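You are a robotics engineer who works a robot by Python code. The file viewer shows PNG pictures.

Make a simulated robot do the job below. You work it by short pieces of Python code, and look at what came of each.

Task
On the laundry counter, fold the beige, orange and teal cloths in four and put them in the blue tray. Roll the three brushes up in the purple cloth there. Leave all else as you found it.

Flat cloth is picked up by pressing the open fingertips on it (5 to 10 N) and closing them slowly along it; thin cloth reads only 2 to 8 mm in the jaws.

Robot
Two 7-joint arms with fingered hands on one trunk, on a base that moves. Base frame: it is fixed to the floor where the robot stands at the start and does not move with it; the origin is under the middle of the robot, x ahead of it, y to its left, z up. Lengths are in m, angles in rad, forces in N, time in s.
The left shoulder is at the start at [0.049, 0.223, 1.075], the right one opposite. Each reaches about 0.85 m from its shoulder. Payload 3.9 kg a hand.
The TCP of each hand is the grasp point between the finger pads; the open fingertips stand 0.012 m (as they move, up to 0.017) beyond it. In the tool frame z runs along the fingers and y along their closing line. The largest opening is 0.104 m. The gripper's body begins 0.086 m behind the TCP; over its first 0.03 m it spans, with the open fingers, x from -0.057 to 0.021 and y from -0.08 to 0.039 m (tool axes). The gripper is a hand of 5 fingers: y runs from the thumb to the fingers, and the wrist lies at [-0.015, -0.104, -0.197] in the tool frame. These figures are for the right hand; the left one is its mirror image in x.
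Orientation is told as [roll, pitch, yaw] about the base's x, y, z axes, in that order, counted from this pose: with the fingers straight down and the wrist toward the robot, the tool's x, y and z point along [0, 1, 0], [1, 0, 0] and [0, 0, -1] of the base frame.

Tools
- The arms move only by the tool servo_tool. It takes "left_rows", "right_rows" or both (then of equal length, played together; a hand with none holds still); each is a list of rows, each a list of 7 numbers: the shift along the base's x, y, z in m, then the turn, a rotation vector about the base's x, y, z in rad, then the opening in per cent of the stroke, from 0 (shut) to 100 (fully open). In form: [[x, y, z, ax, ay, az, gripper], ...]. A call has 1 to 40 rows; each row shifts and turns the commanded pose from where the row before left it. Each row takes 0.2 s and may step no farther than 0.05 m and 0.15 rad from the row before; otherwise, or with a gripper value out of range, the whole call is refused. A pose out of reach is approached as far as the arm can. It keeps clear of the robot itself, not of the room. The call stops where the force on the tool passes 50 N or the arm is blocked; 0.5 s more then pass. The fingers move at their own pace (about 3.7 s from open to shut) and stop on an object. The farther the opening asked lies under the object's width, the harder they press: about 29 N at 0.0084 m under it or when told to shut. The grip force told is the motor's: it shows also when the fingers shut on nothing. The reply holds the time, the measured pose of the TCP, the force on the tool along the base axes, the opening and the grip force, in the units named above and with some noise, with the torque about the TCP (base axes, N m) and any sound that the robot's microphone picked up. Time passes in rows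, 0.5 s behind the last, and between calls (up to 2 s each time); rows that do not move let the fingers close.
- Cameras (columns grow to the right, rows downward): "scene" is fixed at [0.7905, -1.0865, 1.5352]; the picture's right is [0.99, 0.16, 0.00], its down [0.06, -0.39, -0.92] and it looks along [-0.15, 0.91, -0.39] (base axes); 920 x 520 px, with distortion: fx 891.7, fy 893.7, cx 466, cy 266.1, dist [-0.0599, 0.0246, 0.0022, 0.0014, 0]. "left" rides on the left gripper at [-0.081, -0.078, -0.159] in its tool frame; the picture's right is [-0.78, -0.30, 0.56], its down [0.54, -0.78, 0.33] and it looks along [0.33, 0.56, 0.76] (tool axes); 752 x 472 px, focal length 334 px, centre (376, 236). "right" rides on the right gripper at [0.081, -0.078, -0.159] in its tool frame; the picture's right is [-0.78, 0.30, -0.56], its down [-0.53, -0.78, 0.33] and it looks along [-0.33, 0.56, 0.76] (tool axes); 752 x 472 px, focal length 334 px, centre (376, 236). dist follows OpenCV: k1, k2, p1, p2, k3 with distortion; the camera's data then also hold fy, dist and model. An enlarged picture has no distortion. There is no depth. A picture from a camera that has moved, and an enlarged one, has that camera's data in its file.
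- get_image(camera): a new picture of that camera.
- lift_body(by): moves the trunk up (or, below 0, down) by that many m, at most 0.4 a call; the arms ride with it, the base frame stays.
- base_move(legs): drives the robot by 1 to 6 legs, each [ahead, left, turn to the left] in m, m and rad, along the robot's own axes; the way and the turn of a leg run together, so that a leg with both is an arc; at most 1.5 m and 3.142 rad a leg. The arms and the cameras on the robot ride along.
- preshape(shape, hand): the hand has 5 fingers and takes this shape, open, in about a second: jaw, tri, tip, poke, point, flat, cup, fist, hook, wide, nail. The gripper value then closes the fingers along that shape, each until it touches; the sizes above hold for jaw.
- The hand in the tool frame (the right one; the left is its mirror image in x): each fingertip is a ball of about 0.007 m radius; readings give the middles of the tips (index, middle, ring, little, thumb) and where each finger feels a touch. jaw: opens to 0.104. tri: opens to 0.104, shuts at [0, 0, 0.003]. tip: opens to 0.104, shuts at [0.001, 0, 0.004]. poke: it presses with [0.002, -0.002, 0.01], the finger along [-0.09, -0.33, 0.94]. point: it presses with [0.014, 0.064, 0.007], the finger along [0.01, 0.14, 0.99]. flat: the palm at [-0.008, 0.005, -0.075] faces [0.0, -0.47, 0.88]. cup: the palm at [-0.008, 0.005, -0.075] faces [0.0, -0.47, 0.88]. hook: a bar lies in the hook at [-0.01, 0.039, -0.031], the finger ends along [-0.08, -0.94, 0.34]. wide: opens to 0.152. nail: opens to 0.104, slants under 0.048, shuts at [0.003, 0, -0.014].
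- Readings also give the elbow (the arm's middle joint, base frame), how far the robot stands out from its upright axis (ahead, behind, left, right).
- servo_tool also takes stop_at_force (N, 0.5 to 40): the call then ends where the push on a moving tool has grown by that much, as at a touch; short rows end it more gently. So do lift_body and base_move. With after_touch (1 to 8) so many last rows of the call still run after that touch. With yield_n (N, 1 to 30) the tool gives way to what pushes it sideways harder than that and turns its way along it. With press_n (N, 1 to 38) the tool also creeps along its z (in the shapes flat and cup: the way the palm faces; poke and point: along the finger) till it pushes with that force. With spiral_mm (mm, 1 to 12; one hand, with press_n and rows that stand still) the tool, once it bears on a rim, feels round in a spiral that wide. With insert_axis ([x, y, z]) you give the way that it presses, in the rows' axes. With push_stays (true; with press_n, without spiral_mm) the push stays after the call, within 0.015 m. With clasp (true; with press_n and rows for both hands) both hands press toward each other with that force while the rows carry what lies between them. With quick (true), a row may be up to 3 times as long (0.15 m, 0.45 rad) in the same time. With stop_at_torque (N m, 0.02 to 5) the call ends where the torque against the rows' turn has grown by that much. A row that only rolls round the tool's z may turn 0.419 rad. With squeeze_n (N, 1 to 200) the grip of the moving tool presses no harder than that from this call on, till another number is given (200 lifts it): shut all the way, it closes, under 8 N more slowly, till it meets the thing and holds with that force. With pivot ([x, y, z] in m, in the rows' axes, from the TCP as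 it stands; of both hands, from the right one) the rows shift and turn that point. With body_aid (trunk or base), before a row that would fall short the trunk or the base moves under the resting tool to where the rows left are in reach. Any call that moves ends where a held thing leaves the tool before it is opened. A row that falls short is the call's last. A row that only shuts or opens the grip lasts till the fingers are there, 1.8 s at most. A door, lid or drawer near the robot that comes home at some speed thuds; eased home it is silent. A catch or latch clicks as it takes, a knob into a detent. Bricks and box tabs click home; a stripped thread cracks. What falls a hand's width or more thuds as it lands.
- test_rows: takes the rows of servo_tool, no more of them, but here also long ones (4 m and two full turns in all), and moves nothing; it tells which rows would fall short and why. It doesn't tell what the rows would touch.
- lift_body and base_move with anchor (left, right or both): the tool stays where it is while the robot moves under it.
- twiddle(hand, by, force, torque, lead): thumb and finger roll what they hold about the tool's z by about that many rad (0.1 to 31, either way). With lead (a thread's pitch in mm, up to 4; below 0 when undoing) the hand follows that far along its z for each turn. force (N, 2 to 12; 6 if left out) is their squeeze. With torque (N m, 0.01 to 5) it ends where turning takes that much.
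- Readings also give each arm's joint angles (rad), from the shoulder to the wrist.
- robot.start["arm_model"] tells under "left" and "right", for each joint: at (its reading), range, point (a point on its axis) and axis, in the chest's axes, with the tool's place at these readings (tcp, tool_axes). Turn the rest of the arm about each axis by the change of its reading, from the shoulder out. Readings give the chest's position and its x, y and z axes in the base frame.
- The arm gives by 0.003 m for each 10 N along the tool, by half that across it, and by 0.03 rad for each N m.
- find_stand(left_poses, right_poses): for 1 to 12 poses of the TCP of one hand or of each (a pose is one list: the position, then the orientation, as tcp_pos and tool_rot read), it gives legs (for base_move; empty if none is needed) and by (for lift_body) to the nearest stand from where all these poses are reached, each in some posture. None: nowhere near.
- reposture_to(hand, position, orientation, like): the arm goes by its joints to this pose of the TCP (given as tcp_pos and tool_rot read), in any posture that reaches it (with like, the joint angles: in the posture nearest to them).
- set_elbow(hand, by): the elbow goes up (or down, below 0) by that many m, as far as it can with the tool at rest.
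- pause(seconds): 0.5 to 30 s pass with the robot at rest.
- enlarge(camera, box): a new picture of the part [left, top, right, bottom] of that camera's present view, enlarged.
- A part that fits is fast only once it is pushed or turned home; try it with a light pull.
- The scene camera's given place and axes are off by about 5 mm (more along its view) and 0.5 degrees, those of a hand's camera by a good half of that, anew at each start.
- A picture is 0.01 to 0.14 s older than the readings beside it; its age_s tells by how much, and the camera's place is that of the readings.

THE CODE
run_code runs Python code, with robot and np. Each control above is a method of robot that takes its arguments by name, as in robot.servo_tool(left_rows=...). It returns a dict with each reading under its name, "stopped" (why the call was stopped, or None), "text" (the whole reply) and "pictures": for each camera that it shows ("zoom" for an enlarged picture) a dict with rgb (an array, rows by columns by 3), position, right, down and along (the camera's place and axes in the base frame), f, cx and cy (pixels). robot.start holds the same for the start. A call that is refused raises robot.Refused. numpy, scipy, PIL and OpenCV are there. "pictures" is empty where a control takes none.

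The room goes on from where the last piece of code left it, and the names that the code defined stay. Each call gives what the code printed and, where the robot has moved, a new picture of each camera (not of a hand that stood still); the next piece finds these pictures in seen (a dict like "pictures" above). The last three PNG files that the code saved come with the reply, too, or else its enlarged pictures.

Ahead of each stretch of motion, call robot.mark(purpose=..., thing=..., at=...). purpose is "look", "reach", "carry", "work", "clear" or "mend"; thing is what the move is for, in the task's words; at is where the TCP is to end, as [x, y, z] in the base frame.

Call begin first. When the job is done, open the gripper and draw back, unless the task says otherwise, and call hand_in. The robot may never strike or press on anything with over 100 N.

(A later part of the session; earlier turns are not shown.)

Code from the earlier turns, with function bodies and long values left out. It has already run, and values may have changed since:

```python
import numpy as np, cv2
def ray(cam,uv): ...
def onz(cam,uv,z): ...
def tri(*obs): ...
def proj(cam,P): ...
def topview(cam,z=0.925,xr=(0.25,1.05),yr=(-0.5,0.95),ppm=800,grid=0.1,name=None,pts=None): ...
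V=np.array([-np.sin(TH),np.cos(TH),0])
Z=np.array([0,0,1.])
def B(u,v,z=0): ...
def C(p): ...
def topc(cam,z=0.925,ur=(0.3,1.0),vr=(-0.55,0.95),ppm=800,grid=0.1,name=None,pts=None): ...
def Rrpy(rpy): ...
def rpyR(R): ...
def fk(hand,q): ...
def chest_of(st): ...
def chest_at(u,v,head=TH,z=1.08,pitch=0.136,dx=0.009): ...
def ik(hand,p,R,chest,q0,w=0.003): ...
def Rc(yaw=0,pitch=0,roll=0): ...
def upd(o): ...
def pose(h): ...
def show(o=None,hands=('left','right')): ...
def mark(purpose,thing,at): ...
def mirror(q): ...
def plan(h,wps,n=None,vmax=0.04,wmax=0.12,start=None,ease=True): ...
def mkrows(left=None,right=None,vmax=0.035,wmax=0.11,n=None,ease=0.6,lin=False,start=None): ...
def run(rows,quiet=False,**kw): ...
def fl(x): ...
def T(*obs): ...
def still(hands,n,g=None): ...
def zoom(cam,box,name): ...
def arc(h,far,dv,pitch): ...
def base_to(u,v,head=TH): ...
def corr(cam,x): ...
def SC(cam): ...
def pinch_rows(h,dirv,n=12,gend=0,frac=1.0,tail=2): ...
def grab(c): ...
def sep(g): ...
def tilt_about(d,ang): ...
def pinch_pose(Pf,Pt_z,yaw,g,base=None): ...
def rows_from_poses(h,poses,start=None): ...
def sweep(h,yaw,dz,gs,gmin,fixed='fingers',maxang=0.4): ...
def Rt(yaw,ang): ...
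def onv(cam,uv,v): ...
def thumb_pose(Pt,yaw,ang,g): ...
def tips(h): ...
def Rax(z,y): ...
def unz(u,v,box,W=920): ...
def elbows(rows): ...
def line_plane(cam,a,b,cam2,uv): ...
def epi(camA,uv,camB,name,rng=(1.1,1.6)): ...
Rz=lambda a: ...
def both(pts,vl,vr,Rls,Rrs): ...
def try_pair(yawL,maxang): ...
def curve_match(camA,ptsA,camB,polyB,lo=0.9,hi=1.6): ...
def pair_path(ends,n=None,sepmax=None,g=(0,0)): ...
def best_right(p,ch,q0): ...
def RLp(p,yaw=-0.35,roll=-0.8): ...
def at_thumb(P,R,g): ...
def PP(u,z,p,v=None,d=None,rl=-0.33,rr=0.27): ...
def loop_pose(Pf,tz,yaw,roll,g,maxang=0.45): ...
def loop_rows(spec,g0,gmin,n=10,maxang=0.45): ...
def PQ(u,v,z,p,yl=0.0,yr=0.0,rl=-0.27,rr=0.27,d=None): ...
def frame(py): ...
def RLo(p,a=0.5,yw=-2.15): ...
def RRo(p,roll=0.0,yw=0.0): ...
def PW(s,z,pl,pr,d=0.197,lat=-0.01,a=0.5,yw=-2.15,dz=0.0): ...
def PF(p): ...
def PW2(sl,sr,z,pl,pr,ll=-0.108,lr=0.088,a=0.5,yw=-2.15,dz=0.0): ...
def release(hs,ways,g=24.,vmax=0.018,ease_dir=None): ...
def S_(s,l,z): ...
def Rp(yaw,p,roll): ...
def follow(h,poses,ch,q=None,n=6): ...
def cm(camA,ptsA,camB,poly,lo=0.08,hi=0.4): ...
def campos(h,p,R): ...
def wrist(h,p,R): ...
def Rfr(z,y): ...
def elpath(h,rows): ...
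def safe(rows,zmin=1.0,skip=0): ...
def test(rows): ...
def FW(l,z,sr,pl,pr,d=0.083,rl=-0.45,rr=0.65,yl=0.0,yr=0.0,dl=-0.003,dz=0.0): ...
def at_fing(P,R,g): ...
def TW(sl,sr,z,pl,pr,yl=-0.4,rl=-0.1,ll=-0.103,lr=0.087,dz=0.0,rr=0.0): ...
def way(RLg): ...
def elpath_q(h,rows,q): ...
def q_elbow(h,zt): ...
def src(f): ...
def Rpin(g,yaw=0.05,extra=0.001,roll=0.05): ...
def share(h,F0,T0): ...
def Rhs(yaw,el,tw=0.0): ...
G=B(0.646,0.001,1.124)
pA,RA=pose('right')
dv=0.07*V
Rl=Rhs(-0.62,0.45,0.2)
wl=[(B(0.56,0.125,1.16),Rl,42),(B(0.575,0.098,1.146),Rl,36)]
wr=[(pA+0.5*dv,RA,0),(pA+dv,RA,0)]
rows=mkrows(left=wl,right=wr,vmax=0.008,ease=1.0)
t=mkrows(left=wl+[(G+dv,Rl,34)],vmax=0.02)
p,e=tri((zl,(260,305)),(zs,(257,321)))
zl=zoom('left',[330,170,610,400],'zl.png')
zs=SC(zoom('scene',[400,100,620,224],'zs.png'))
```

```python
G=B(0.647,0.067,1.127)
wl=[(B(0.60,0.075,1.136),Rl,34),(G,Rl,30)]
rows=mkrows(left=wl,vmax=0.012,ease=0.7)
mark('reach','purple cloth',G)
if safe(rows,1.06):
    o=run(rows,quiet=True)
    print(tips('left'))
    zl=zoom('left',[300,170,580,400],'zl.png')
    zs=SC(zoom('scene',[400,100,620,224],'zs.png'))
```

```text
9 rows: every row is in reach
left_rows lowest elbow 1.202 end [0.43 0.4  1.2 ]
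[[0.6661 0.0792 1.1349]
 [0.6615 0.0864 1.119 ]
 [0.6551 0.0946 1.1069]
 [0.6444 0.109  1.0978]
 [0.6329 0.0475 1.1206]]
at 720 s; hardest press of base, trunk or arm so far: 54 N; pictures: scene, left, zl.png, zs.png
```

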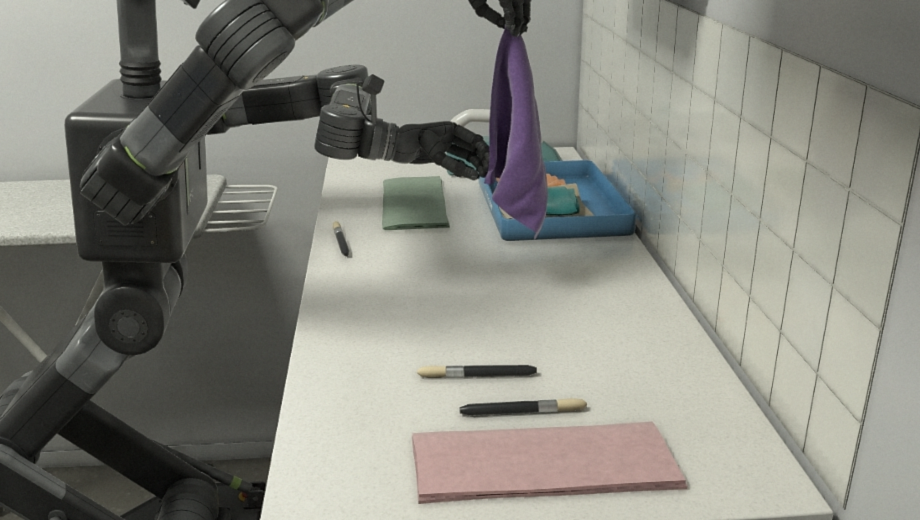

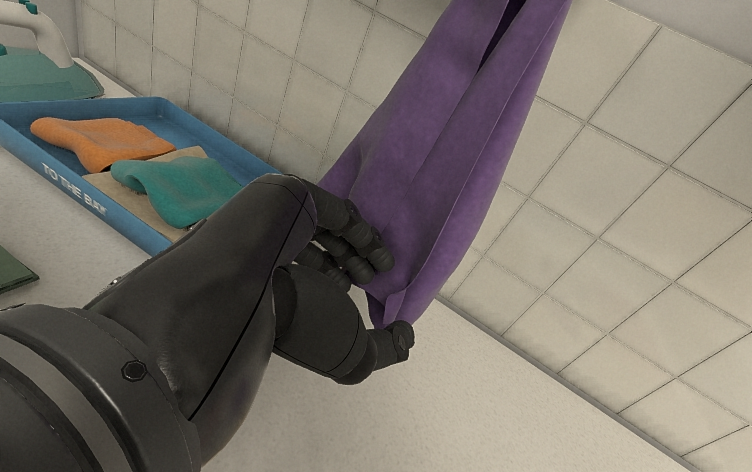

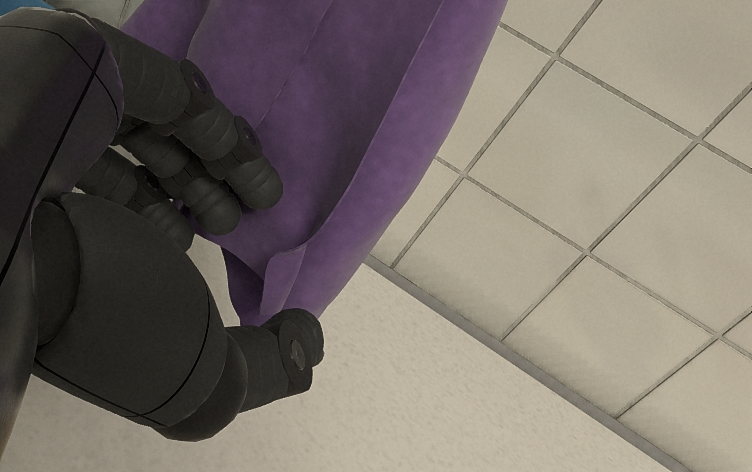

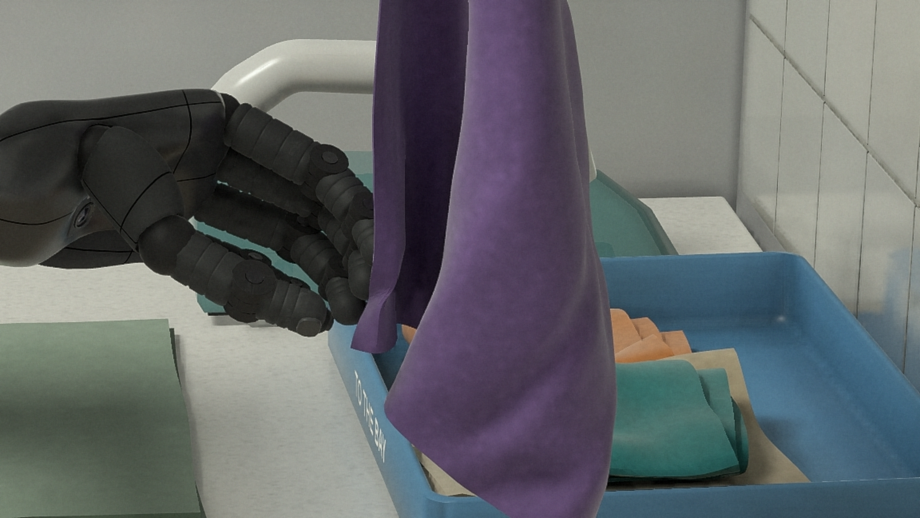

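```python
for a in [(258,325),(275,315),(268,258)]:
    for b in [(351,347),(375,352),(398,345)]:
        p,e=tri((zl,a),(zs,b));print(a,b,np.round(C(p),3),e)
print(curve_match(zs,[(403,60),(404,150),(404,230),(398,272),(385,295),(366,305),(351,347)],zl,[(445,0),(410,75),(375,140),(340,200),(312,240),(290,250),(268,258),(258,325)]))
print(curve_match(zs,[(378,30),(374,100),(373,180),(372,260)],zl,[(445,0),(410,75),(375,140),(340,200),(312,240),(290,250),(268,258),(258,325)]))
for t in tips('left'): print(np.round(proj(zs,B(*t))),np.round(proj(zl,B(*t))))
```

```text
(258, 325) (351, 347) [0.649 0.057 1.103] [0.0015, 0.0015]
(258, 325) (375, 352) [0.657 0.058 1.099] [0.0008, 0.0008]
(258, 325) (398, 345) [0.663 0.058 1.098] [0.0047, 0.0047]
(275, 315) (351, 347) [0.651 0.054 1.106] [0.0039, 0.0039]
(275, 315) (375, 352) [0.658 0.055 1.102] [0.0016, 0.0016]
(275, 315) (398, 345) [0.664 0.055 1.101] [0.0021, 0.0021]
(268, 258) (351, 347) [0.656 0.064 1.109] [0.0111, 0.0111]
(268, 258) (375, 352) [0.664 0.065 1.104] [0.0092, 0.0092]
(268, 258) (398, 345) [0.67  0.066 1.104] [0.0056, 0.0056]
[[ 0.667  0.062  1.207  1.194]
 [ 0.667  0.059  1.175  1.109]
 [ 0.668  0.057  1.146  0.802]
 [ 0.666  0.058  1.13   0.503]
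 [ 0.662  0.065  1.119  0.391]
 [ 0.655  0.063  1.116  0.305]
 [ 0.648  0.057  1.102 10.196]]
[[ 0.658  0.064  1.218 28.822]
 [ 0.656  0.06   1.194  1.209]
 [ 0.656  0.058  1.165  0.72 ]
 [ 0.656  0.059  1.134  0.447]]
[391. 242.] [259. 188.]
[376. 278.] [213. 219.]
[356. 303.] [168. 241.]
[323. 315.] [103. 252.]
[312. 308.] [290. 349.]
at 720 s; hardest press of base, trunk or arm so far: 54 N; pictures: none, as the robot has not moved
```

```python
G2=B(0.637,0.068,1.128)
rows=mkrows(left=[(G2,Rl,52)],n=5,ease=0.3)
mark('mend','purple cloth',G2)
if safe(rows,1.06):
    o=run(rows,quiet=True)
    print(tips('left'))
    zl=zoom('left',[300,170,580,400],'zl.png')
    zs=SC(zoom('scene',[400,100,620,224],'zs.png'))
```

```text
5 rows: every row is in reach
left_rows lowest elbow 1.174 end [0.43 0.4  1.18]
[[0.6641 0.0905 1.1381]
 [0.6601 0.0967 1.1224]
 [0.6538 0.1064 1.1106]
 [0.6428 0.1207 1.102 ]
 [0.6192 0.0425 1.1192]]
at 722 s; hardest press of base, trunk or arm so far: 54 N; pictures: scene, left, zl.png, zs.png
```

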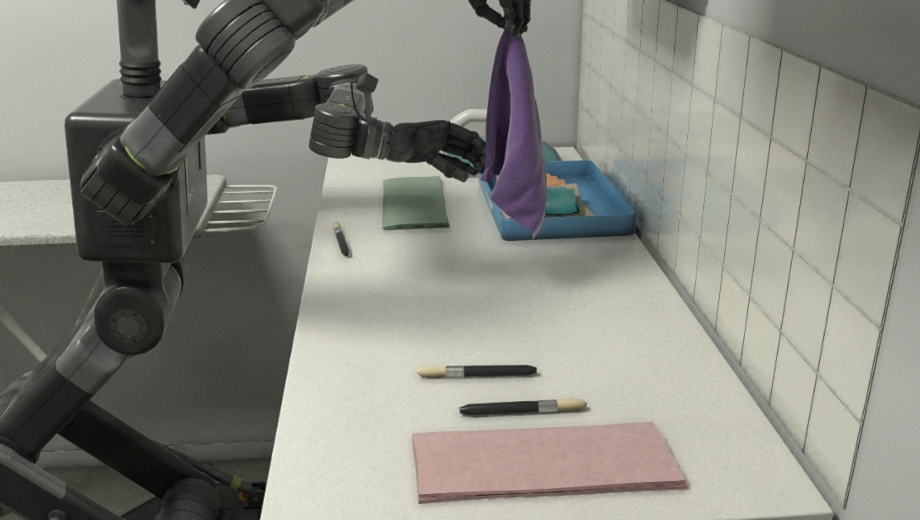

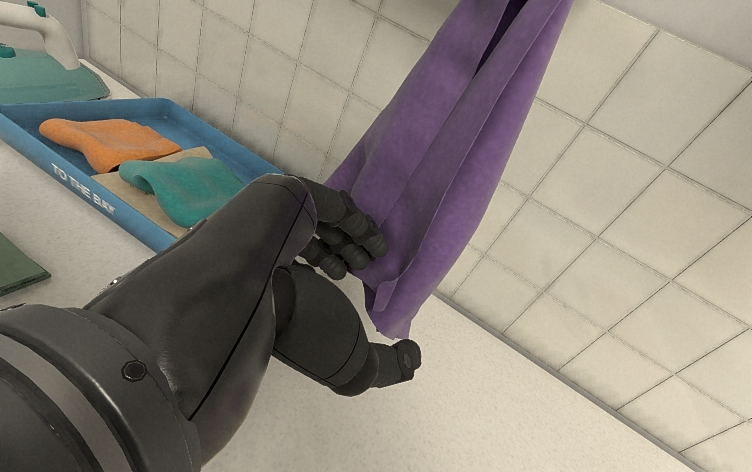

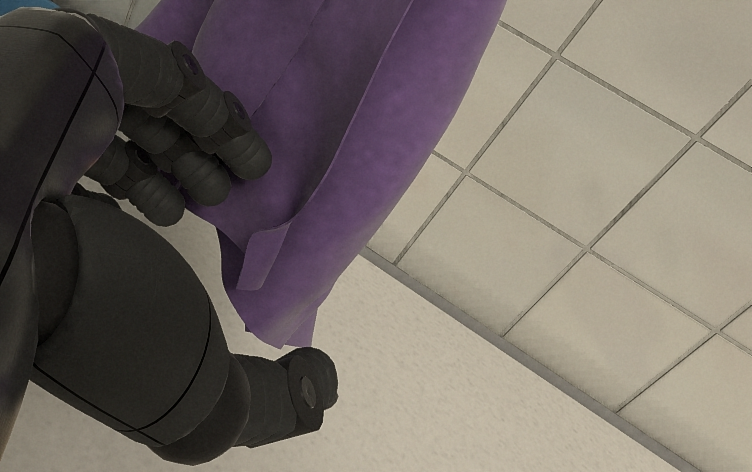

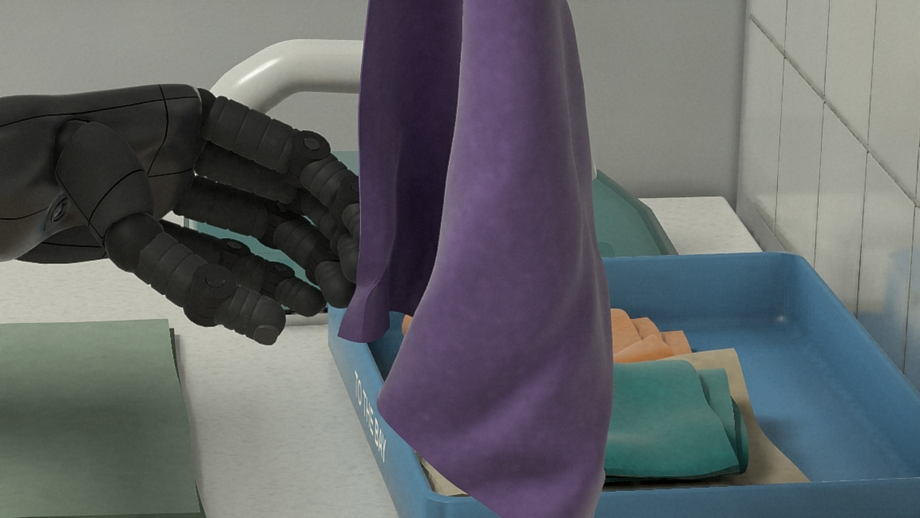

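```python
print(curve_match(zs,[(366,20),(360,100),(360,180),(359,260),(352,300),(338,335)],zl,[(412,0),(380,60),(350,130),(325,180),(295,218),(275,228),(250,235),(238,288)]))
pl0,Rl0=pose('left');pA,RA=pose('right')
for yr,ua,va in [(-0.9,0.68,0.10),(-1.1,0.67,0.08)]:
  for yl,el,tw in [(-0.3,0.45,0.2),(-0.1,0.45,0.2),(-0.1,0.45,0.6),(-0.1,0.7,0.3)]:
    Rl=Rhs(yl,el,tw);Gx=B(ua-0.05,va+0.04,1.115)
    wl=[(pl0-0.05*Rl0[:,2],Rl0,50),(Gx-0.07*Rl[:,2],Rl,45),(Gx,Rl,45)]
    wr=[(pA,RA,0),(B(ua,va,1.32),Rp(yr,-0.55,0.05),0),(B(ua,va,1.321),Rp(yr,-0.55,0.05),0)]
    rows=mkrows(left=wl,right=wr,vmax=0.02)
    print(yr,yl,el,tw,end=': ');safe(rows,1.06)
```

```text
[[ 0.655  0.073  1.22  50.503]
 [ 0.653  0.069  1.191  0.891]
 [ 0.652  0.066  1.162  1.115]
 [ 0.653  0.07   1.131  0.559]
 [ 0.651  0.073  1.115  0.526]
 [ 0.645  0.07   1.102 18.236]]
-0.9 -0.3 0.45 0.2: 13 rows: left hand would fall short: row 7, 8 (row 7: joint 6, 7 at its end (1 is at the shoulder); short by 0.006 m and 0.017 rad; another posture of the arm reaches the last pose; with body_aid the robot looks for a place from which the rows are in reach)
left_rows lowest elbow 1.178 end [0.43 0.4  1.21]
right_rows lowest elbow 1.354 end [0.35 0.01 1.37]
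-0.9 -0.1 0.45 0.2: 13 rows: left hand would fall short: row 6, 7, 8 (row 6: joint 6, 7 at its end (1 is at the shoulder); short by 0.003 m and 0.017 rad; another posture of the arm reaches the last pose; with body_aid the robot looks for a place from which the rows are in reach)
left_rows lowest elbow 1.178 end [0.41 0.36 1.23]
right_rows lowest elbow 1.354 end [0.35 0.01 1.37]
-0.9 -0.1 0.45 0.6: 13 rows: every row is in reach
left_rows lowest elbow 1.178 end [0.39 0.35 1.27]
right_rows lowest elbow 1.354 end [0.35 0.01 1.37]
-0.9 -0.1 0.7 0.3: 13 rows: every row is in reach
left_rows lowest elbow 1.178 end [0.39 0.35 1.28]
right_rows lowest elbow 1.354 end [0.35 0.01 1.37]
-1.1 -0.3 0.45 0.2: 15 rows: left hand would fall short: row 8, 9, 10 (row 8: joint 6, 7 at its end (1 is at the shoulder); short by 0.005 m and 0.017 rad; another posture of the arm reaches the last pose; with body_aid the robot looks for a place from which the rows are in reach)
left_rows lowest elbow 1.178 end [0.42 0.38 1.21]
right_rows lowest elbow 1.354 end [0.35 0.03 1.36]
-1.1 -0.1 0.45 0.2: 15 rows: left hand would fall short: row 7, 8, 9, 10 (row 7: joint 6, 7 at its end (1 is at the shoulder); short by 0.005 m and 0.035 rad; no clear posture reaches the last pose from here; it does with the base -0.071 m ahead and -0.071 to the left; it does with the tool turned by [-0.122, 0.035, -0.227] rad about the base axes; with body_aid the robot looks for a place from which the rows are in reach)
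left_rows lowest elbow 1.178 end [0.4  0.34 1.23]
right_rows lowest elbow 1.354 end [0.35 0.03 1.36]
-1.1 -0.1 0.45 0.6: 15 rows: left hand would fall short: row 11 (row 11: the arm would meet the robot's body; short by 0.005 m and 0.017 rad; another posture of the arm reaches the last pose; with body_aid the robot looks for a place from which the rows are in reach)
left_rows lowest elbow 1.178 end [0.39 0.34 1.26]
right_rows lowest elbow 1.354 end [0.35 0.03 1.36]
-1.1 -0.1 0.7 0.3: 15 rows: every row is in reach
left_rows lowest elbow 1.178 end [0.38 0.34 1.27]
right_rows lowest elbow 1.354 end [0.35 0.03 1.36]
at 722 s; hardest press of base, trunk or arm so far: 54 N; pictures: scene
```

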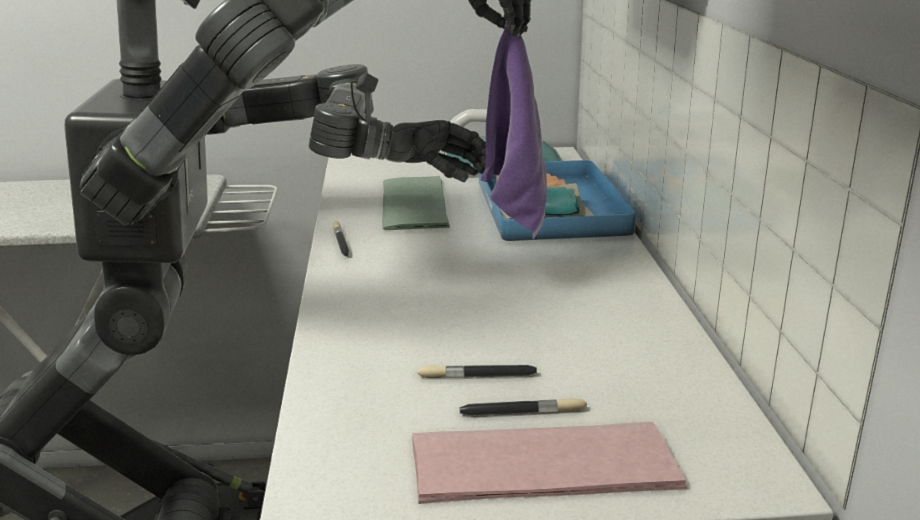

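```python
Rl=Rhs(-0.2,0.65,0.3);Gx=B(0.625,0.135,1.115)
wl=[(pl0-0.05*Rl0[:,2]+0.01*V,Rl0,50),(Gx-0.075*Rl[:,2]-0.015*Z,Rl,45)]
wr=[(pA+0.002*V,RA,0),(B(0.685,0.10,1.32),Rp(-0.9,-0.55,0.05),0)]
rows=mkrows(left=wl,right=wr,vmax=0.014,wmax=0.07,ease=0.9)
mark('mend','purple cloth',wl[-1][0])
if safe(rows,1.06):
    o=run(rows)
    print(tips('left'))
```

```text
15 rows: every row is in reach
left_rows lowest elbow 1.176 end [0.39 0.39 1.3 ]
right_rows lowest elbow 1.354 end [0.35 0.01 1.36]
t 725.0 stopped: None []
left uvz [0.5664 0.1464 1.1454] rpy [-0.9  -0.24  1.18] F [-0.8  0.5  0.8] w 0.0476 g 0.0 elb [0.39 0.39 1.29] q [ 2.17 -0.21 -1.71  1.6   1.06 -2.01  2.99]
right uvz [0.685  0.1001 1.3201] rpy [ 0.05 -0.56 -0.9 ] F [-1.2  0.6 -0.1] w 0.005 g 18.2 elb [0.35 0.02 1.36] q [ 2.44  0.1  -1.94  1.06  1.15 -1.8   1.51]
  >> left joints allow a turn about the tool's z of: [3.84, 0.0] | right joints allow a turn about the tool's z of: [0.349, -2.269] | hardest press of base, trunk or arm so far: 54 N | stops so far: 3
[[0.5836 0.1705 1.155 ]
 [0.5746 0.1769 1.1413]
 [0.5647 0.1847 1.1325]
 [0.5476 0.1968 1.128 ]
 [0.5572 0.1167 1.137 ]]
at 725 s; hardest press of base, trunk or arm so far: 54 N; pictures: scene, right, left
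```

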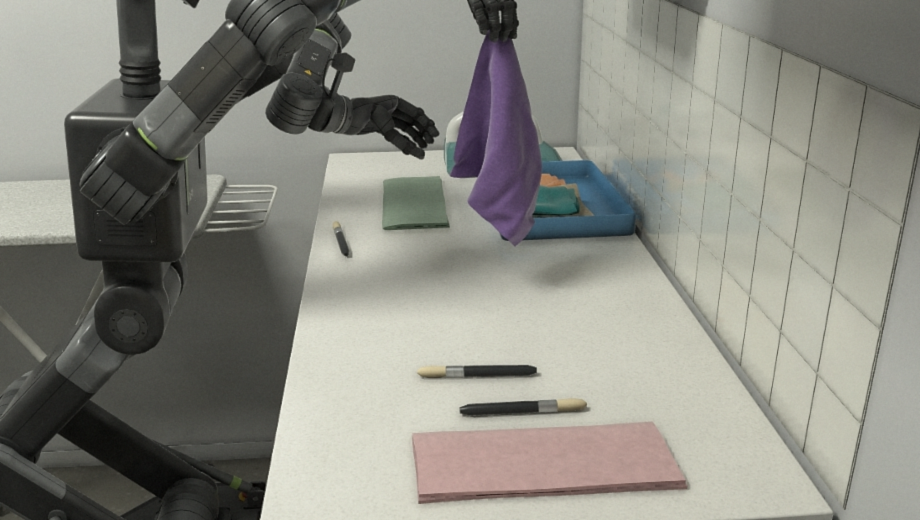

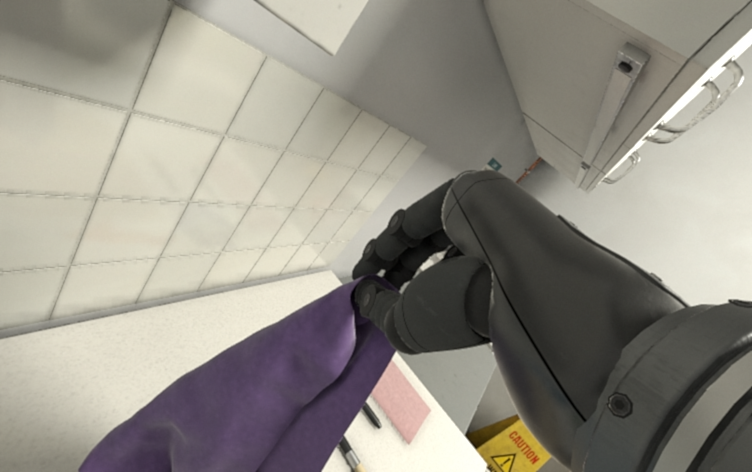

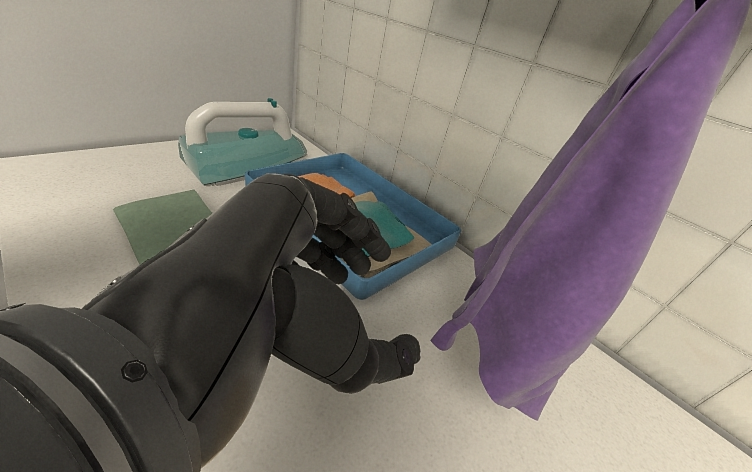

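```python
zl=zoom('left',[320,150,620,400],'zl.png')
zs=SC(zoom('scene',[390,100,610,224],'zs.png'))
```

```text
at 726 s; hardest press of base, trunk or arm so far: 54 N; pictures: zl.png, zs.png
```

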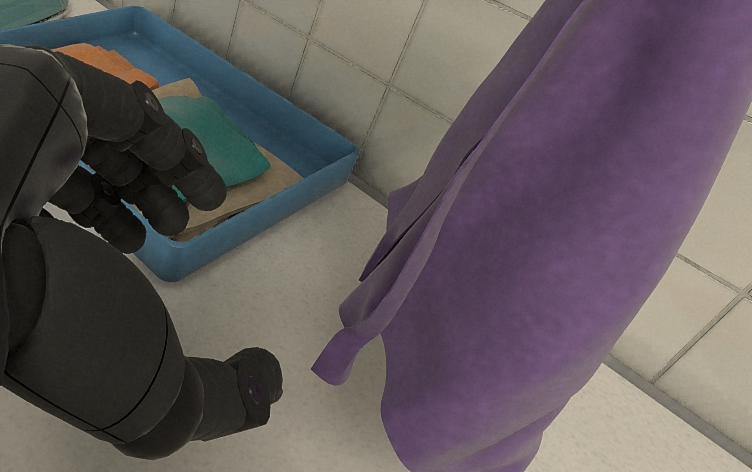

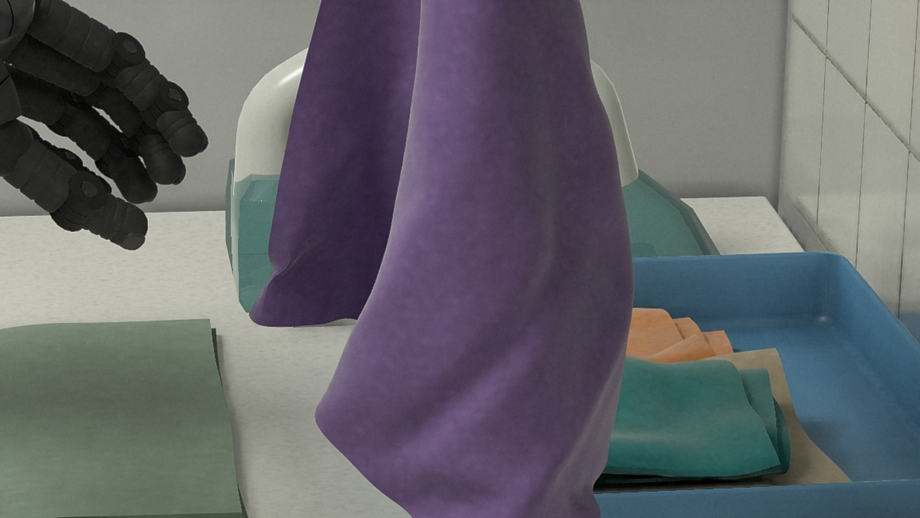

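```python
p,e=tri((zl,(311,368)),(zs,(250,314)));print(np.round(C(p),3),e)
print(curve_match(zs,[(305,60),(290,130),(277,195),(269,245),(272,278),(260,298)],zl,[(585,0),(530,85),(480,150),(440,205),(405,265),(375,310),(345,328),(311,368)]))
print(curve_match(zs,[(265,324),(290,326),(320,323),(350,319)],zl,[(311,368),(335,385),(350,370),(355,350),(345,328),(340,308),(360,285)]))
print(np.round(C(zl['position']),3))
for px in [(340,308),(360,280),(385,335)]:
    print(px,np.round(C(onz(zl,px,1.09)),3))
```

```text
[0.603 0.119 1.098] [0.0028, 0.0028]
[[0.621 0.109 1.197 1.129]
 [0.616 0.11  1.171 1.036]
 [0.611 0.11  1.146 0.834]
 [0.608 0.115 1.125 0.71 ]
 [0.61  0.118 1.111 0.638]
 [0.605 0.119 1.103 0.524]]
[[ 0.607  0.12   1.092 10.865]
 [ 0.616  0.11   1.094  0.437]
 [ 0.628  0.113  1.094  0.399]
 [ 0.64   0.125  1.091  0.246]]
[0.454 0.069 1.284]
(340, 308) [0.648 0.133 1.09 ]
(360, 280) [0.67  0.138 1.09 ]
(385, 335) [0.653 0.113 1.09 ]
at 726 s; hardest press of base, trunk or arm so far: 54 N; pictures: none, as the robot has not moved
```

```python
Rl=Rhs(-0.25,0.65,0.3)
G=B(0.627,0.120,1.114)
wl=[(B(0.588,0.126,1.130),Rl,46),(G,Rl,46)]
rows=mkrows(left=wl,vmax=0.012,ease=0.7)
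mark('reach','purple cloth',G)
if safe(rows,1.06):
    o=run(rows,quiet=True)
    print(tips('left'))
    zl=zoom('left',[300,170,580,400],'zl.png')
    zs=SC(zoom('scene',[390,100,610,224],'zs.png'))
```

```text
8 rows: every row is in reach
left_rows lowest elbow 1.264 end [0.4  0.37 1.26]
[[0.6446 0.1434 1.1229]
 [0.6367 0.1518 1.1102]
 [0.6262 0.1584 1.1006]
 [0.6096 0.1712 1.0962]
 [0.616  0.0908 1.1048]]
at 728 s; hardest press of base, trunk or arm so far: 54 N; pictures: scene, left, zl.png, zs.png
```

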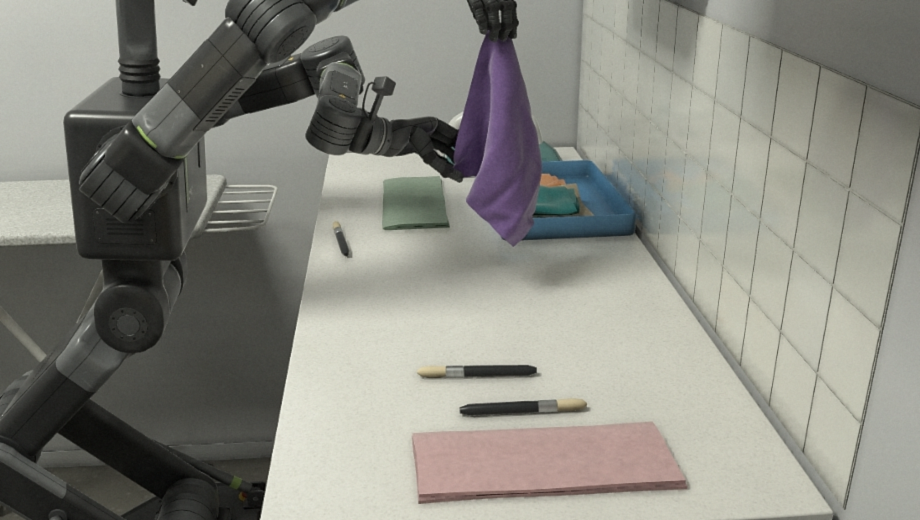

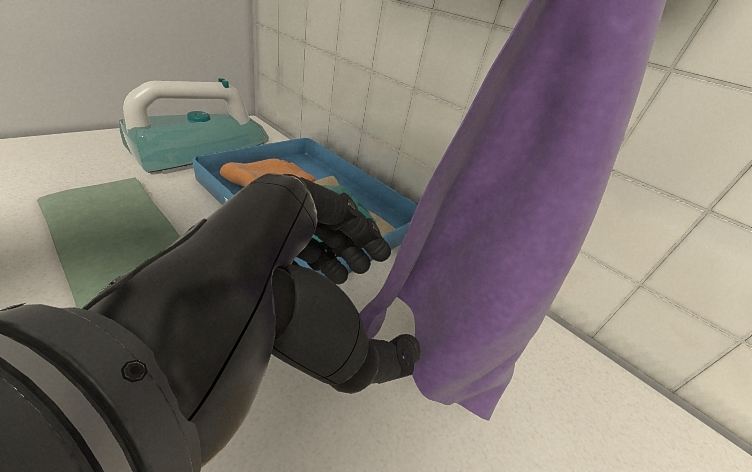

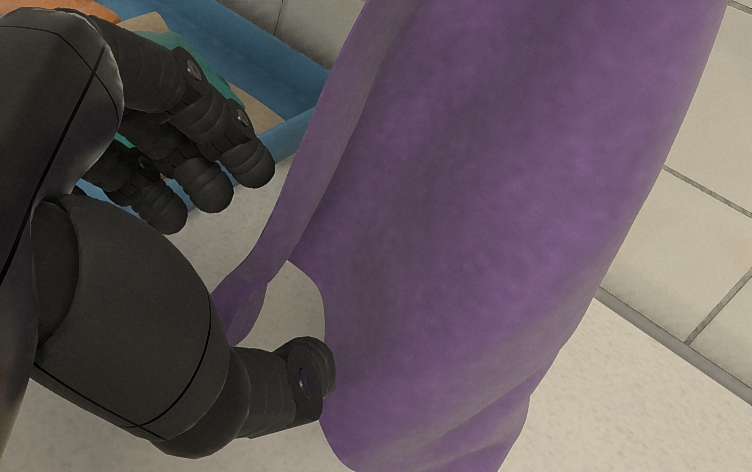

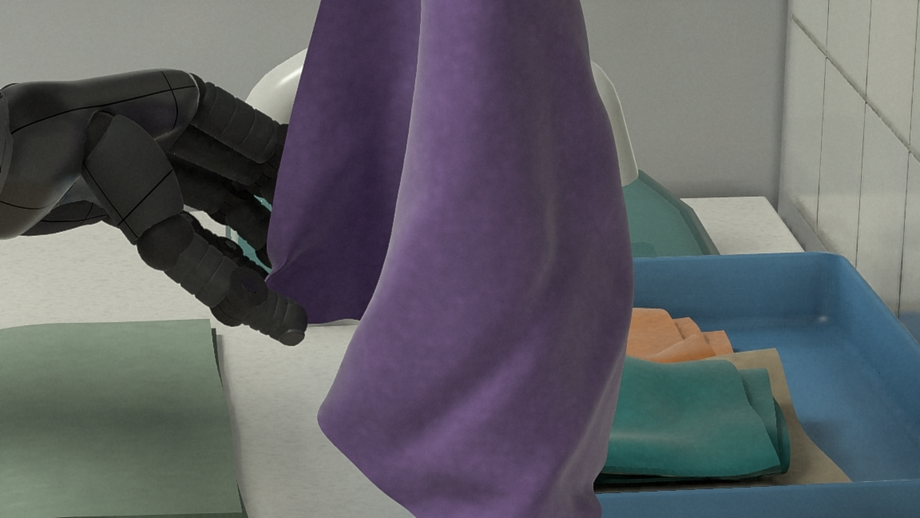

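```python
d=B(0.002,-0.004,0.002)/4
rows={'left_rows':[[*fl(d),0,0,0,g] for g in (38.,30.,22.,12.)]+[[0,0,0,0,0,0,0.]]*2}
o=run(rows,squeeze_n=16)
print(tips('left'))
zl=zoom('left',[280,170,560,400],'zl.png')
zs=SC(zoom('scene',[390,100,610,224],'zs.png'))
```

```text
t 730.6 stopped: None []
left uvz [0.6286 0.1163 1.116 ] rpy [-0.9  -0.24  1.14] F [-0.8  0.8  0.9] w 0.0 g 16.2 elb [0.41 0.37 1.23] q [ 1.94 -0.26 -1.67  1.36  0.74 -1.93  2.78]
  >> left_mean force: [-0.99, 0.43, 1.03] | right_mean force: [-1.26, 0.3, -0.13] | left joints allow a turn about the tool's z of: [4.189, -0.349] | hardest press of base, trunk or arm so far: 54 N | stops so far: 3
[[0.6365 0.1147 1.1205]
 [0.6259 0.1206 1.105 ]
 [0.6161 0.1288 1.0946]
 [0.5989 0.1386 1.0916]
 [0.6287 0.1091 1.113 ]]
at 732 s; hardest press of base, trunk or arm so far: 54 N; pictures: scene, left, zl.png, zs.png
```

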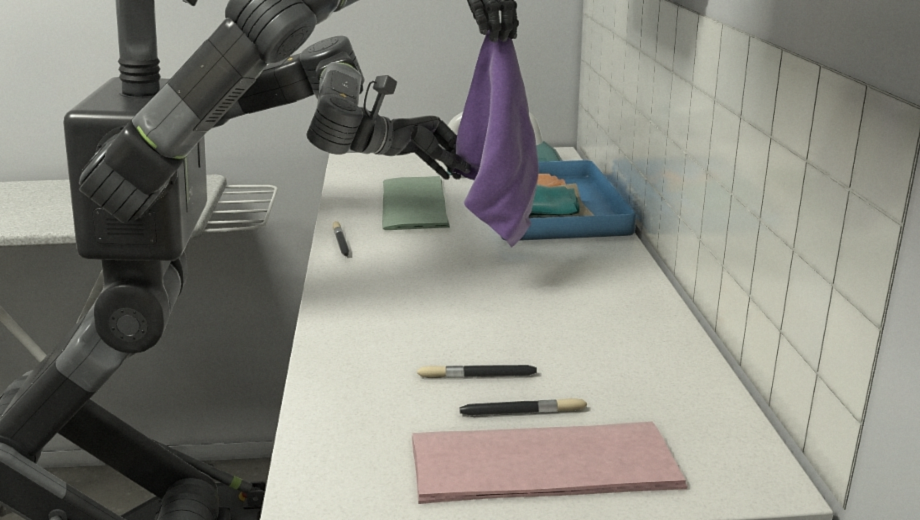

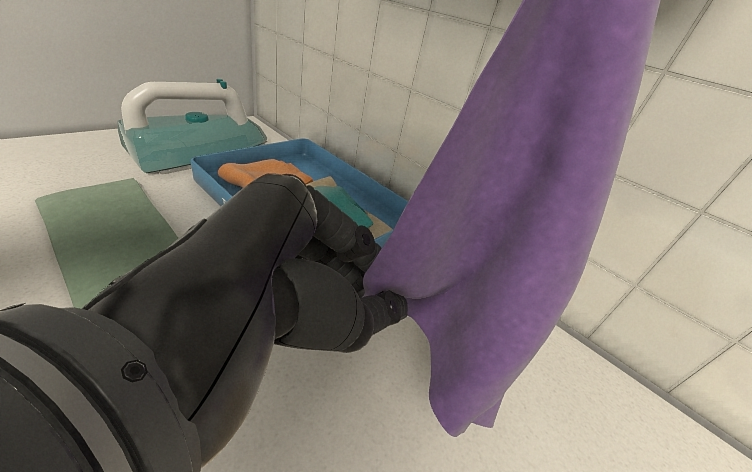

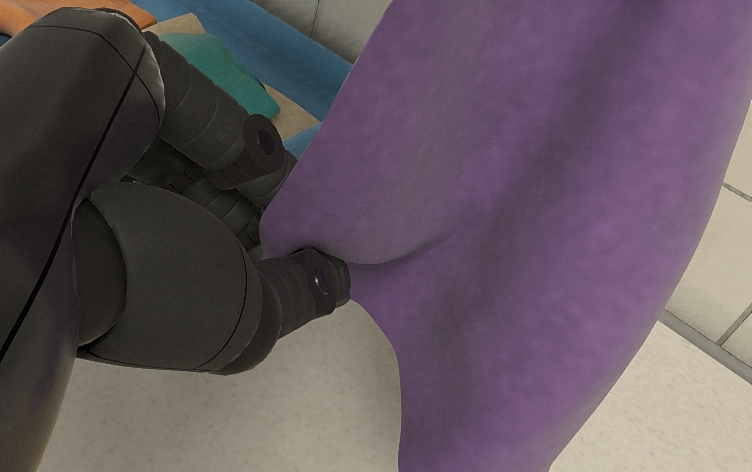

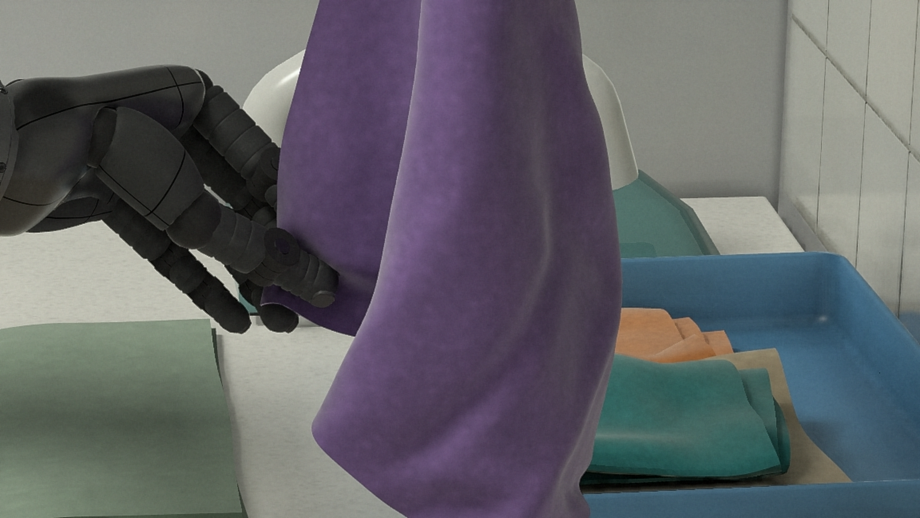

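```python
e1=(B(0.665,0.105,1.22),B(0.065,-0.13,0.14),Rhs(-0.5,0.9,0.75),Rp(-0.8,-0.35,0.05))
e2=(B(0.70,0.10,1.21),B(0.0,-0.203,0.0),Rp(-0.45,-0.35,-0.2),Rp(-0.65,-0.05,0.2))
Lw,Rw=pair_path([e1,e2])
rows=mkrows(left=Lw,right=Rw,vmax=0.016,wmax=0.08,ease=0.9)
for (pl,Rl,_),(pr,Rr,_) in zip(Lw,Rw):
    print(np.round(C(pl),2),np.round(C(pr),2),'cams',round(np.linalg.norm(campos('left',pl,Rl)-campos('right',pr,Rr)),3),'camL-wristR',round(np.linalg.norm(campos('left',pl,Rl)-wrist('right',pr,Rr)),3),'camR-wristL',round(np.linalg.norm(wrist('left',pl,Rl)-campos('right',pr,Rr)),3))
mark('carry','purple cloth',Rw[-1][0])
if safe(rows,1.06):
    o=run(rows)
```

```text
[0.63 0.14 1.12] [0.69 0.08 1.31] cams 0.278 camL-wristR 0.232 camR-wristL 0.335
[0.63 0.15 1.13] [0.69 0.06 1.3 ] cams 0.25 camL-wristR 0.201 camR-wristL 0.304
[0.63 0.17 1.15] [0.7  0.04 1.29] cams 0.224 camL-wristR 0.176 camR-wristL 0.276
[0.65 0.19 1.17] [0.7  0.02 1.27] cams 0.19 camL-wristR 0.161 camR-wristL 0.252
[0.68 0.2  1.19] [0.7  0.   1.24] cams 0.167 camL-wristR 0.17 camR-wristL 0.242
[0.7  0.2  1.21] [ 0.7  -0.    1.21] cams 0.165 camL-wristR 0.199 camR-wristL 0.248
24 rows: every row is in reach
left_rows lowest elbow 1.228 end [0.41 0.56 1.26]
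right_rows lowest elbow 1.3 end [ 0.34 -0.14  1.3 ]
t 737.5 stopped: None []
left uvz [0.7004 0.2011 1.2102] rpy [-0.2  -0.35 -0.45] F [-1.  -1.   0.4] w 0.0 g 15.9 elb [0.41 0.56 1.26] q [ 2.03  0.31 -1.48  1.26  1.47 -0.93  0.68]
right uvz [ 0.7    -0.0007  1.2096] rpy [ 0.2  -0.05 -0.66] F [-1.1  1.3  0.1] w 0.0048 g 18.4 elb [ 0.34 -0.14  1.3 ] q [ 2.26  0.61 -1.77  1.29  1.39 -1.51  1.33]
  >> left joints allow a turn about the tool's z of: [1.222, -1.571] | right joints allow a turn about the tool's z of: [1.047, -1.92] | hardest press of base, trunk or arm so far: 54 N | stops so far: 3
at 738 s; hardest press of base, trunk or arm so far: 54 N; pictures: scene, right, left
```

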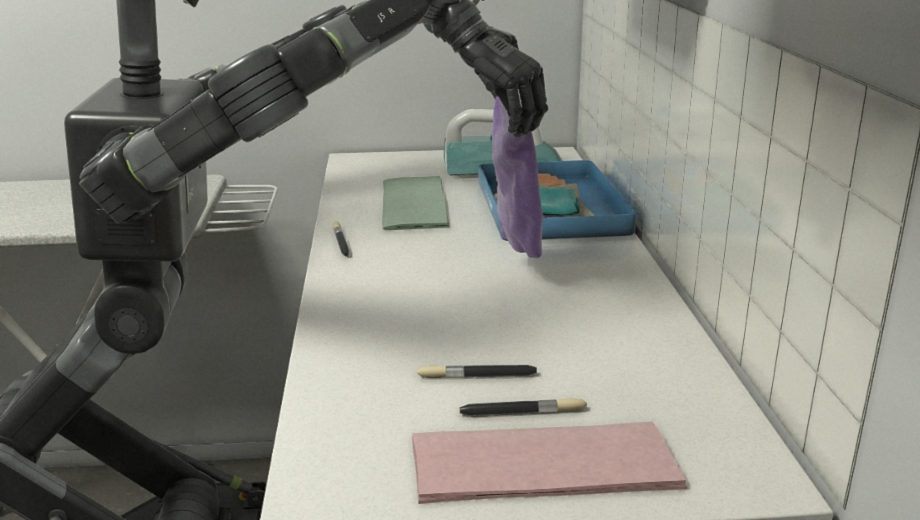

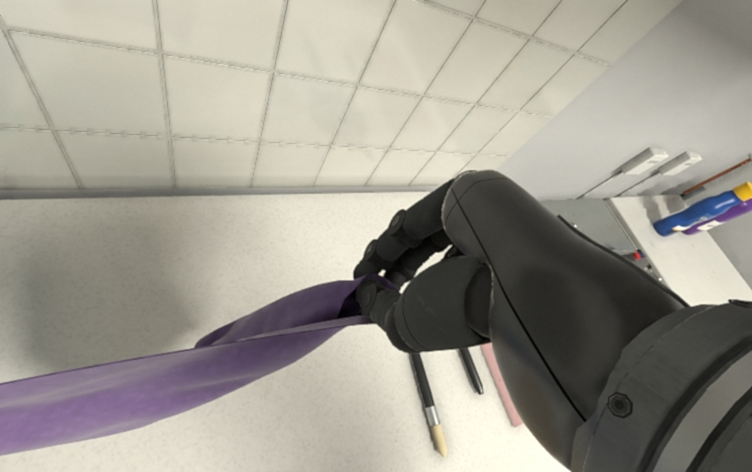

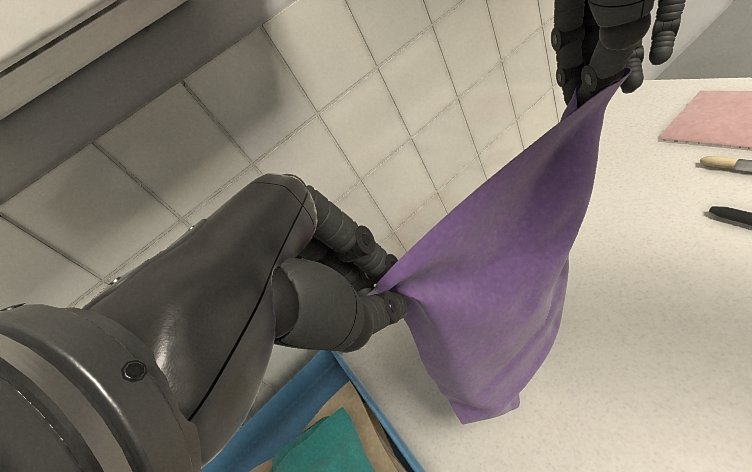

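```python
zl=zoom('left',[340,30,752,440],'zl.png')
zr=zoom('right',[100,240,440,460],'zr.png')
zs=SC(zoom('scene',[370,85,690,270],'zs.png'))
```

```text
at 738 s; hardest press of base, trunk or arm so far: 54 N; pictures: zl.png, zr.png, zs.png
```

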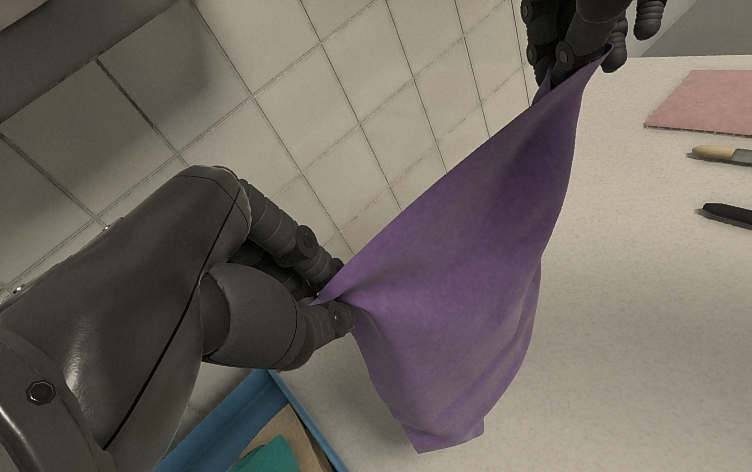

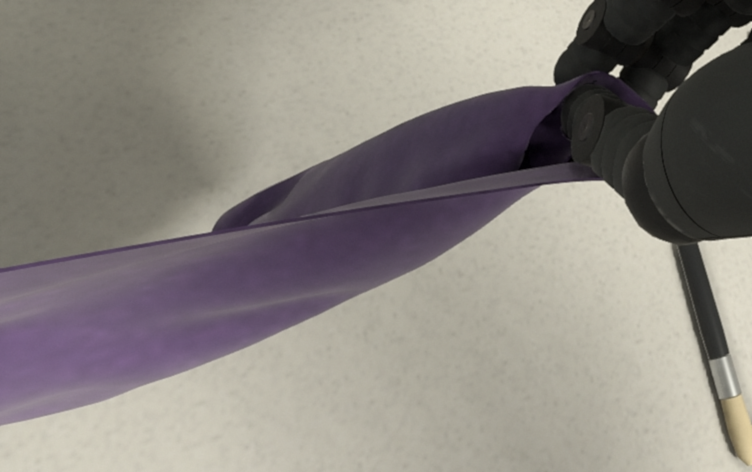

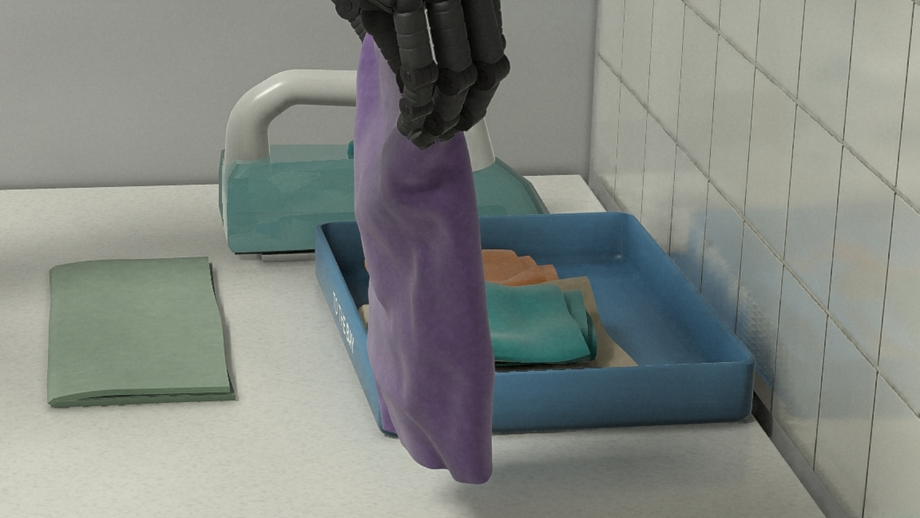

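```python
def onu(cam,uv,u):
    o_,d_=ray(cam,uv);return o_+d_*((u-C(o_)[0])/(C(d_)[0]))
for px in [(610,55),(575,150),(542,258),(535,320),(520,375),(485,420),(483,435),(420,452),(390,410),(355,335)]:
    print(px,np.round(C(onu(zl,px,0.70)),3))
for px,z in [((215,228),0.975),((260,192),0.975),((305,172),1.0),((420,115),1.12),((480,92),1.17)]:
    print(px,np.round(C(onz(zr,px,z)),3))
print(np.round(C(zr['position']),3))
for px in [(490,480),(455,478),(440,467),(420,462),(385,430)]:
    print(px,np.round(C(onz(zs,px,0.975)),3))
```

```text
(610, 55) [ 0.7   -0.042  1.195]
(575, 150) [0.7   0.002 1.153]
(542, 258) [0.7   0.052 1.091]
(535, 320) [0.7   0.074 1.034]
(520, 375) [0.7   0.106 0.988]
(485, 420) [0.7   0.155 0.983]
(483, 435) [0.7   0.164 0.966]
(420, 452) [0.7   0.214 1.034]
(390, 410) [0.7   0.211 1.104]
(355, 335) [0.7   0.198 1.18 ]
(215, 228) [0.746 0.089 0.975]
(260, 192) [0.758 0.068 0.975]
(305, 172) [0.757 0.049 1.   ]
(420, 115) [0.739 0.02  1.12 ]
(480, 92) [0.727 0.013 1.17 ]
[0.66  0.089 1.378]
(490, 480) [0.742 0.058 0.975]
(455, 478) [0.722 0.063 0.975]
(440, 467) [0.716 0.08  0.975]
(420, 462) [0.706 0.089 0.975]
(385, 430) [0.693 0.141 0.975]
at 738 s; hardest press of base, trunk or arm so far: 54 N; pictures: none, as the robot has not moved
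```

```python
best=None
for yw,pt,rl,u0 in [(-1.5,0.15,-0.15,0.67),(-1.4,0.15,0.0,0.68),(-1.3,0.1,0.0,0.68),(-1.2,0.1,0.05,0.68)]:
    e=(B(u0,0.09,1.172),B(0.0,-0.203,0.0),Rp(-0.4,-0.35,-0.2),Rp(yw,pt,rl))
    Lw,Rw=pair_path([e])
    rows=mkrows(left=Lw,right=Rw,vmax=0.016,wmax=0.08,ease=0.8)
    print(yw,pt,rl,u0)
    if safe(rows,1.06): best=rows;break
if best:
    mark('carry','purple cloth',Rw[-1][0])
    o=run(best)
    zs=SC(zoom('scene',[370,110,690,295],'zs.png'))
```

```text
-1.5 0.15 -0.15 0.67
14 rows: every row is in reach
left_rows lowest elbow 1.254 end [0.41 0.57 1.25]
right_rows lowest elbow 1.298 end [ 0.39 -0.01  1.31]
t 741.8 stopped: None []
left uvz [0.6695 0.1928 1.1713] rpy [-0.2  -0.35 -0.41] F [-1.4 -1.   0.7] w 0.0 g 16.1 elb [0.4  0.57 1.25] q [ 2.03  0.36 -1.55  1.49  1.31 -0.92  0.95]
right uvz [ 0.6702 -0.0123  1.1712] rpy [-0.15  0.15 -1.49] F [-1.3  0.7  0. ] w 0.0048 g 18.1 elb [ 0.39 -0.01  1.3 ] q [ 2.21  0.18 -2.15  0.59  1.75 -2.    1.59]
  >> left joints allow a turn about the tool's z of: [1.571, -1.92] | right joints allow a turn about the tool's z of: [0.0, -2.618] | hardest press of base, trunk or arm so far: 54 N | stops so far: 3
at 742 s; hardest press of base, trunk or arm so far: 54 N; pictures: scene, right, left, zs.png
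```

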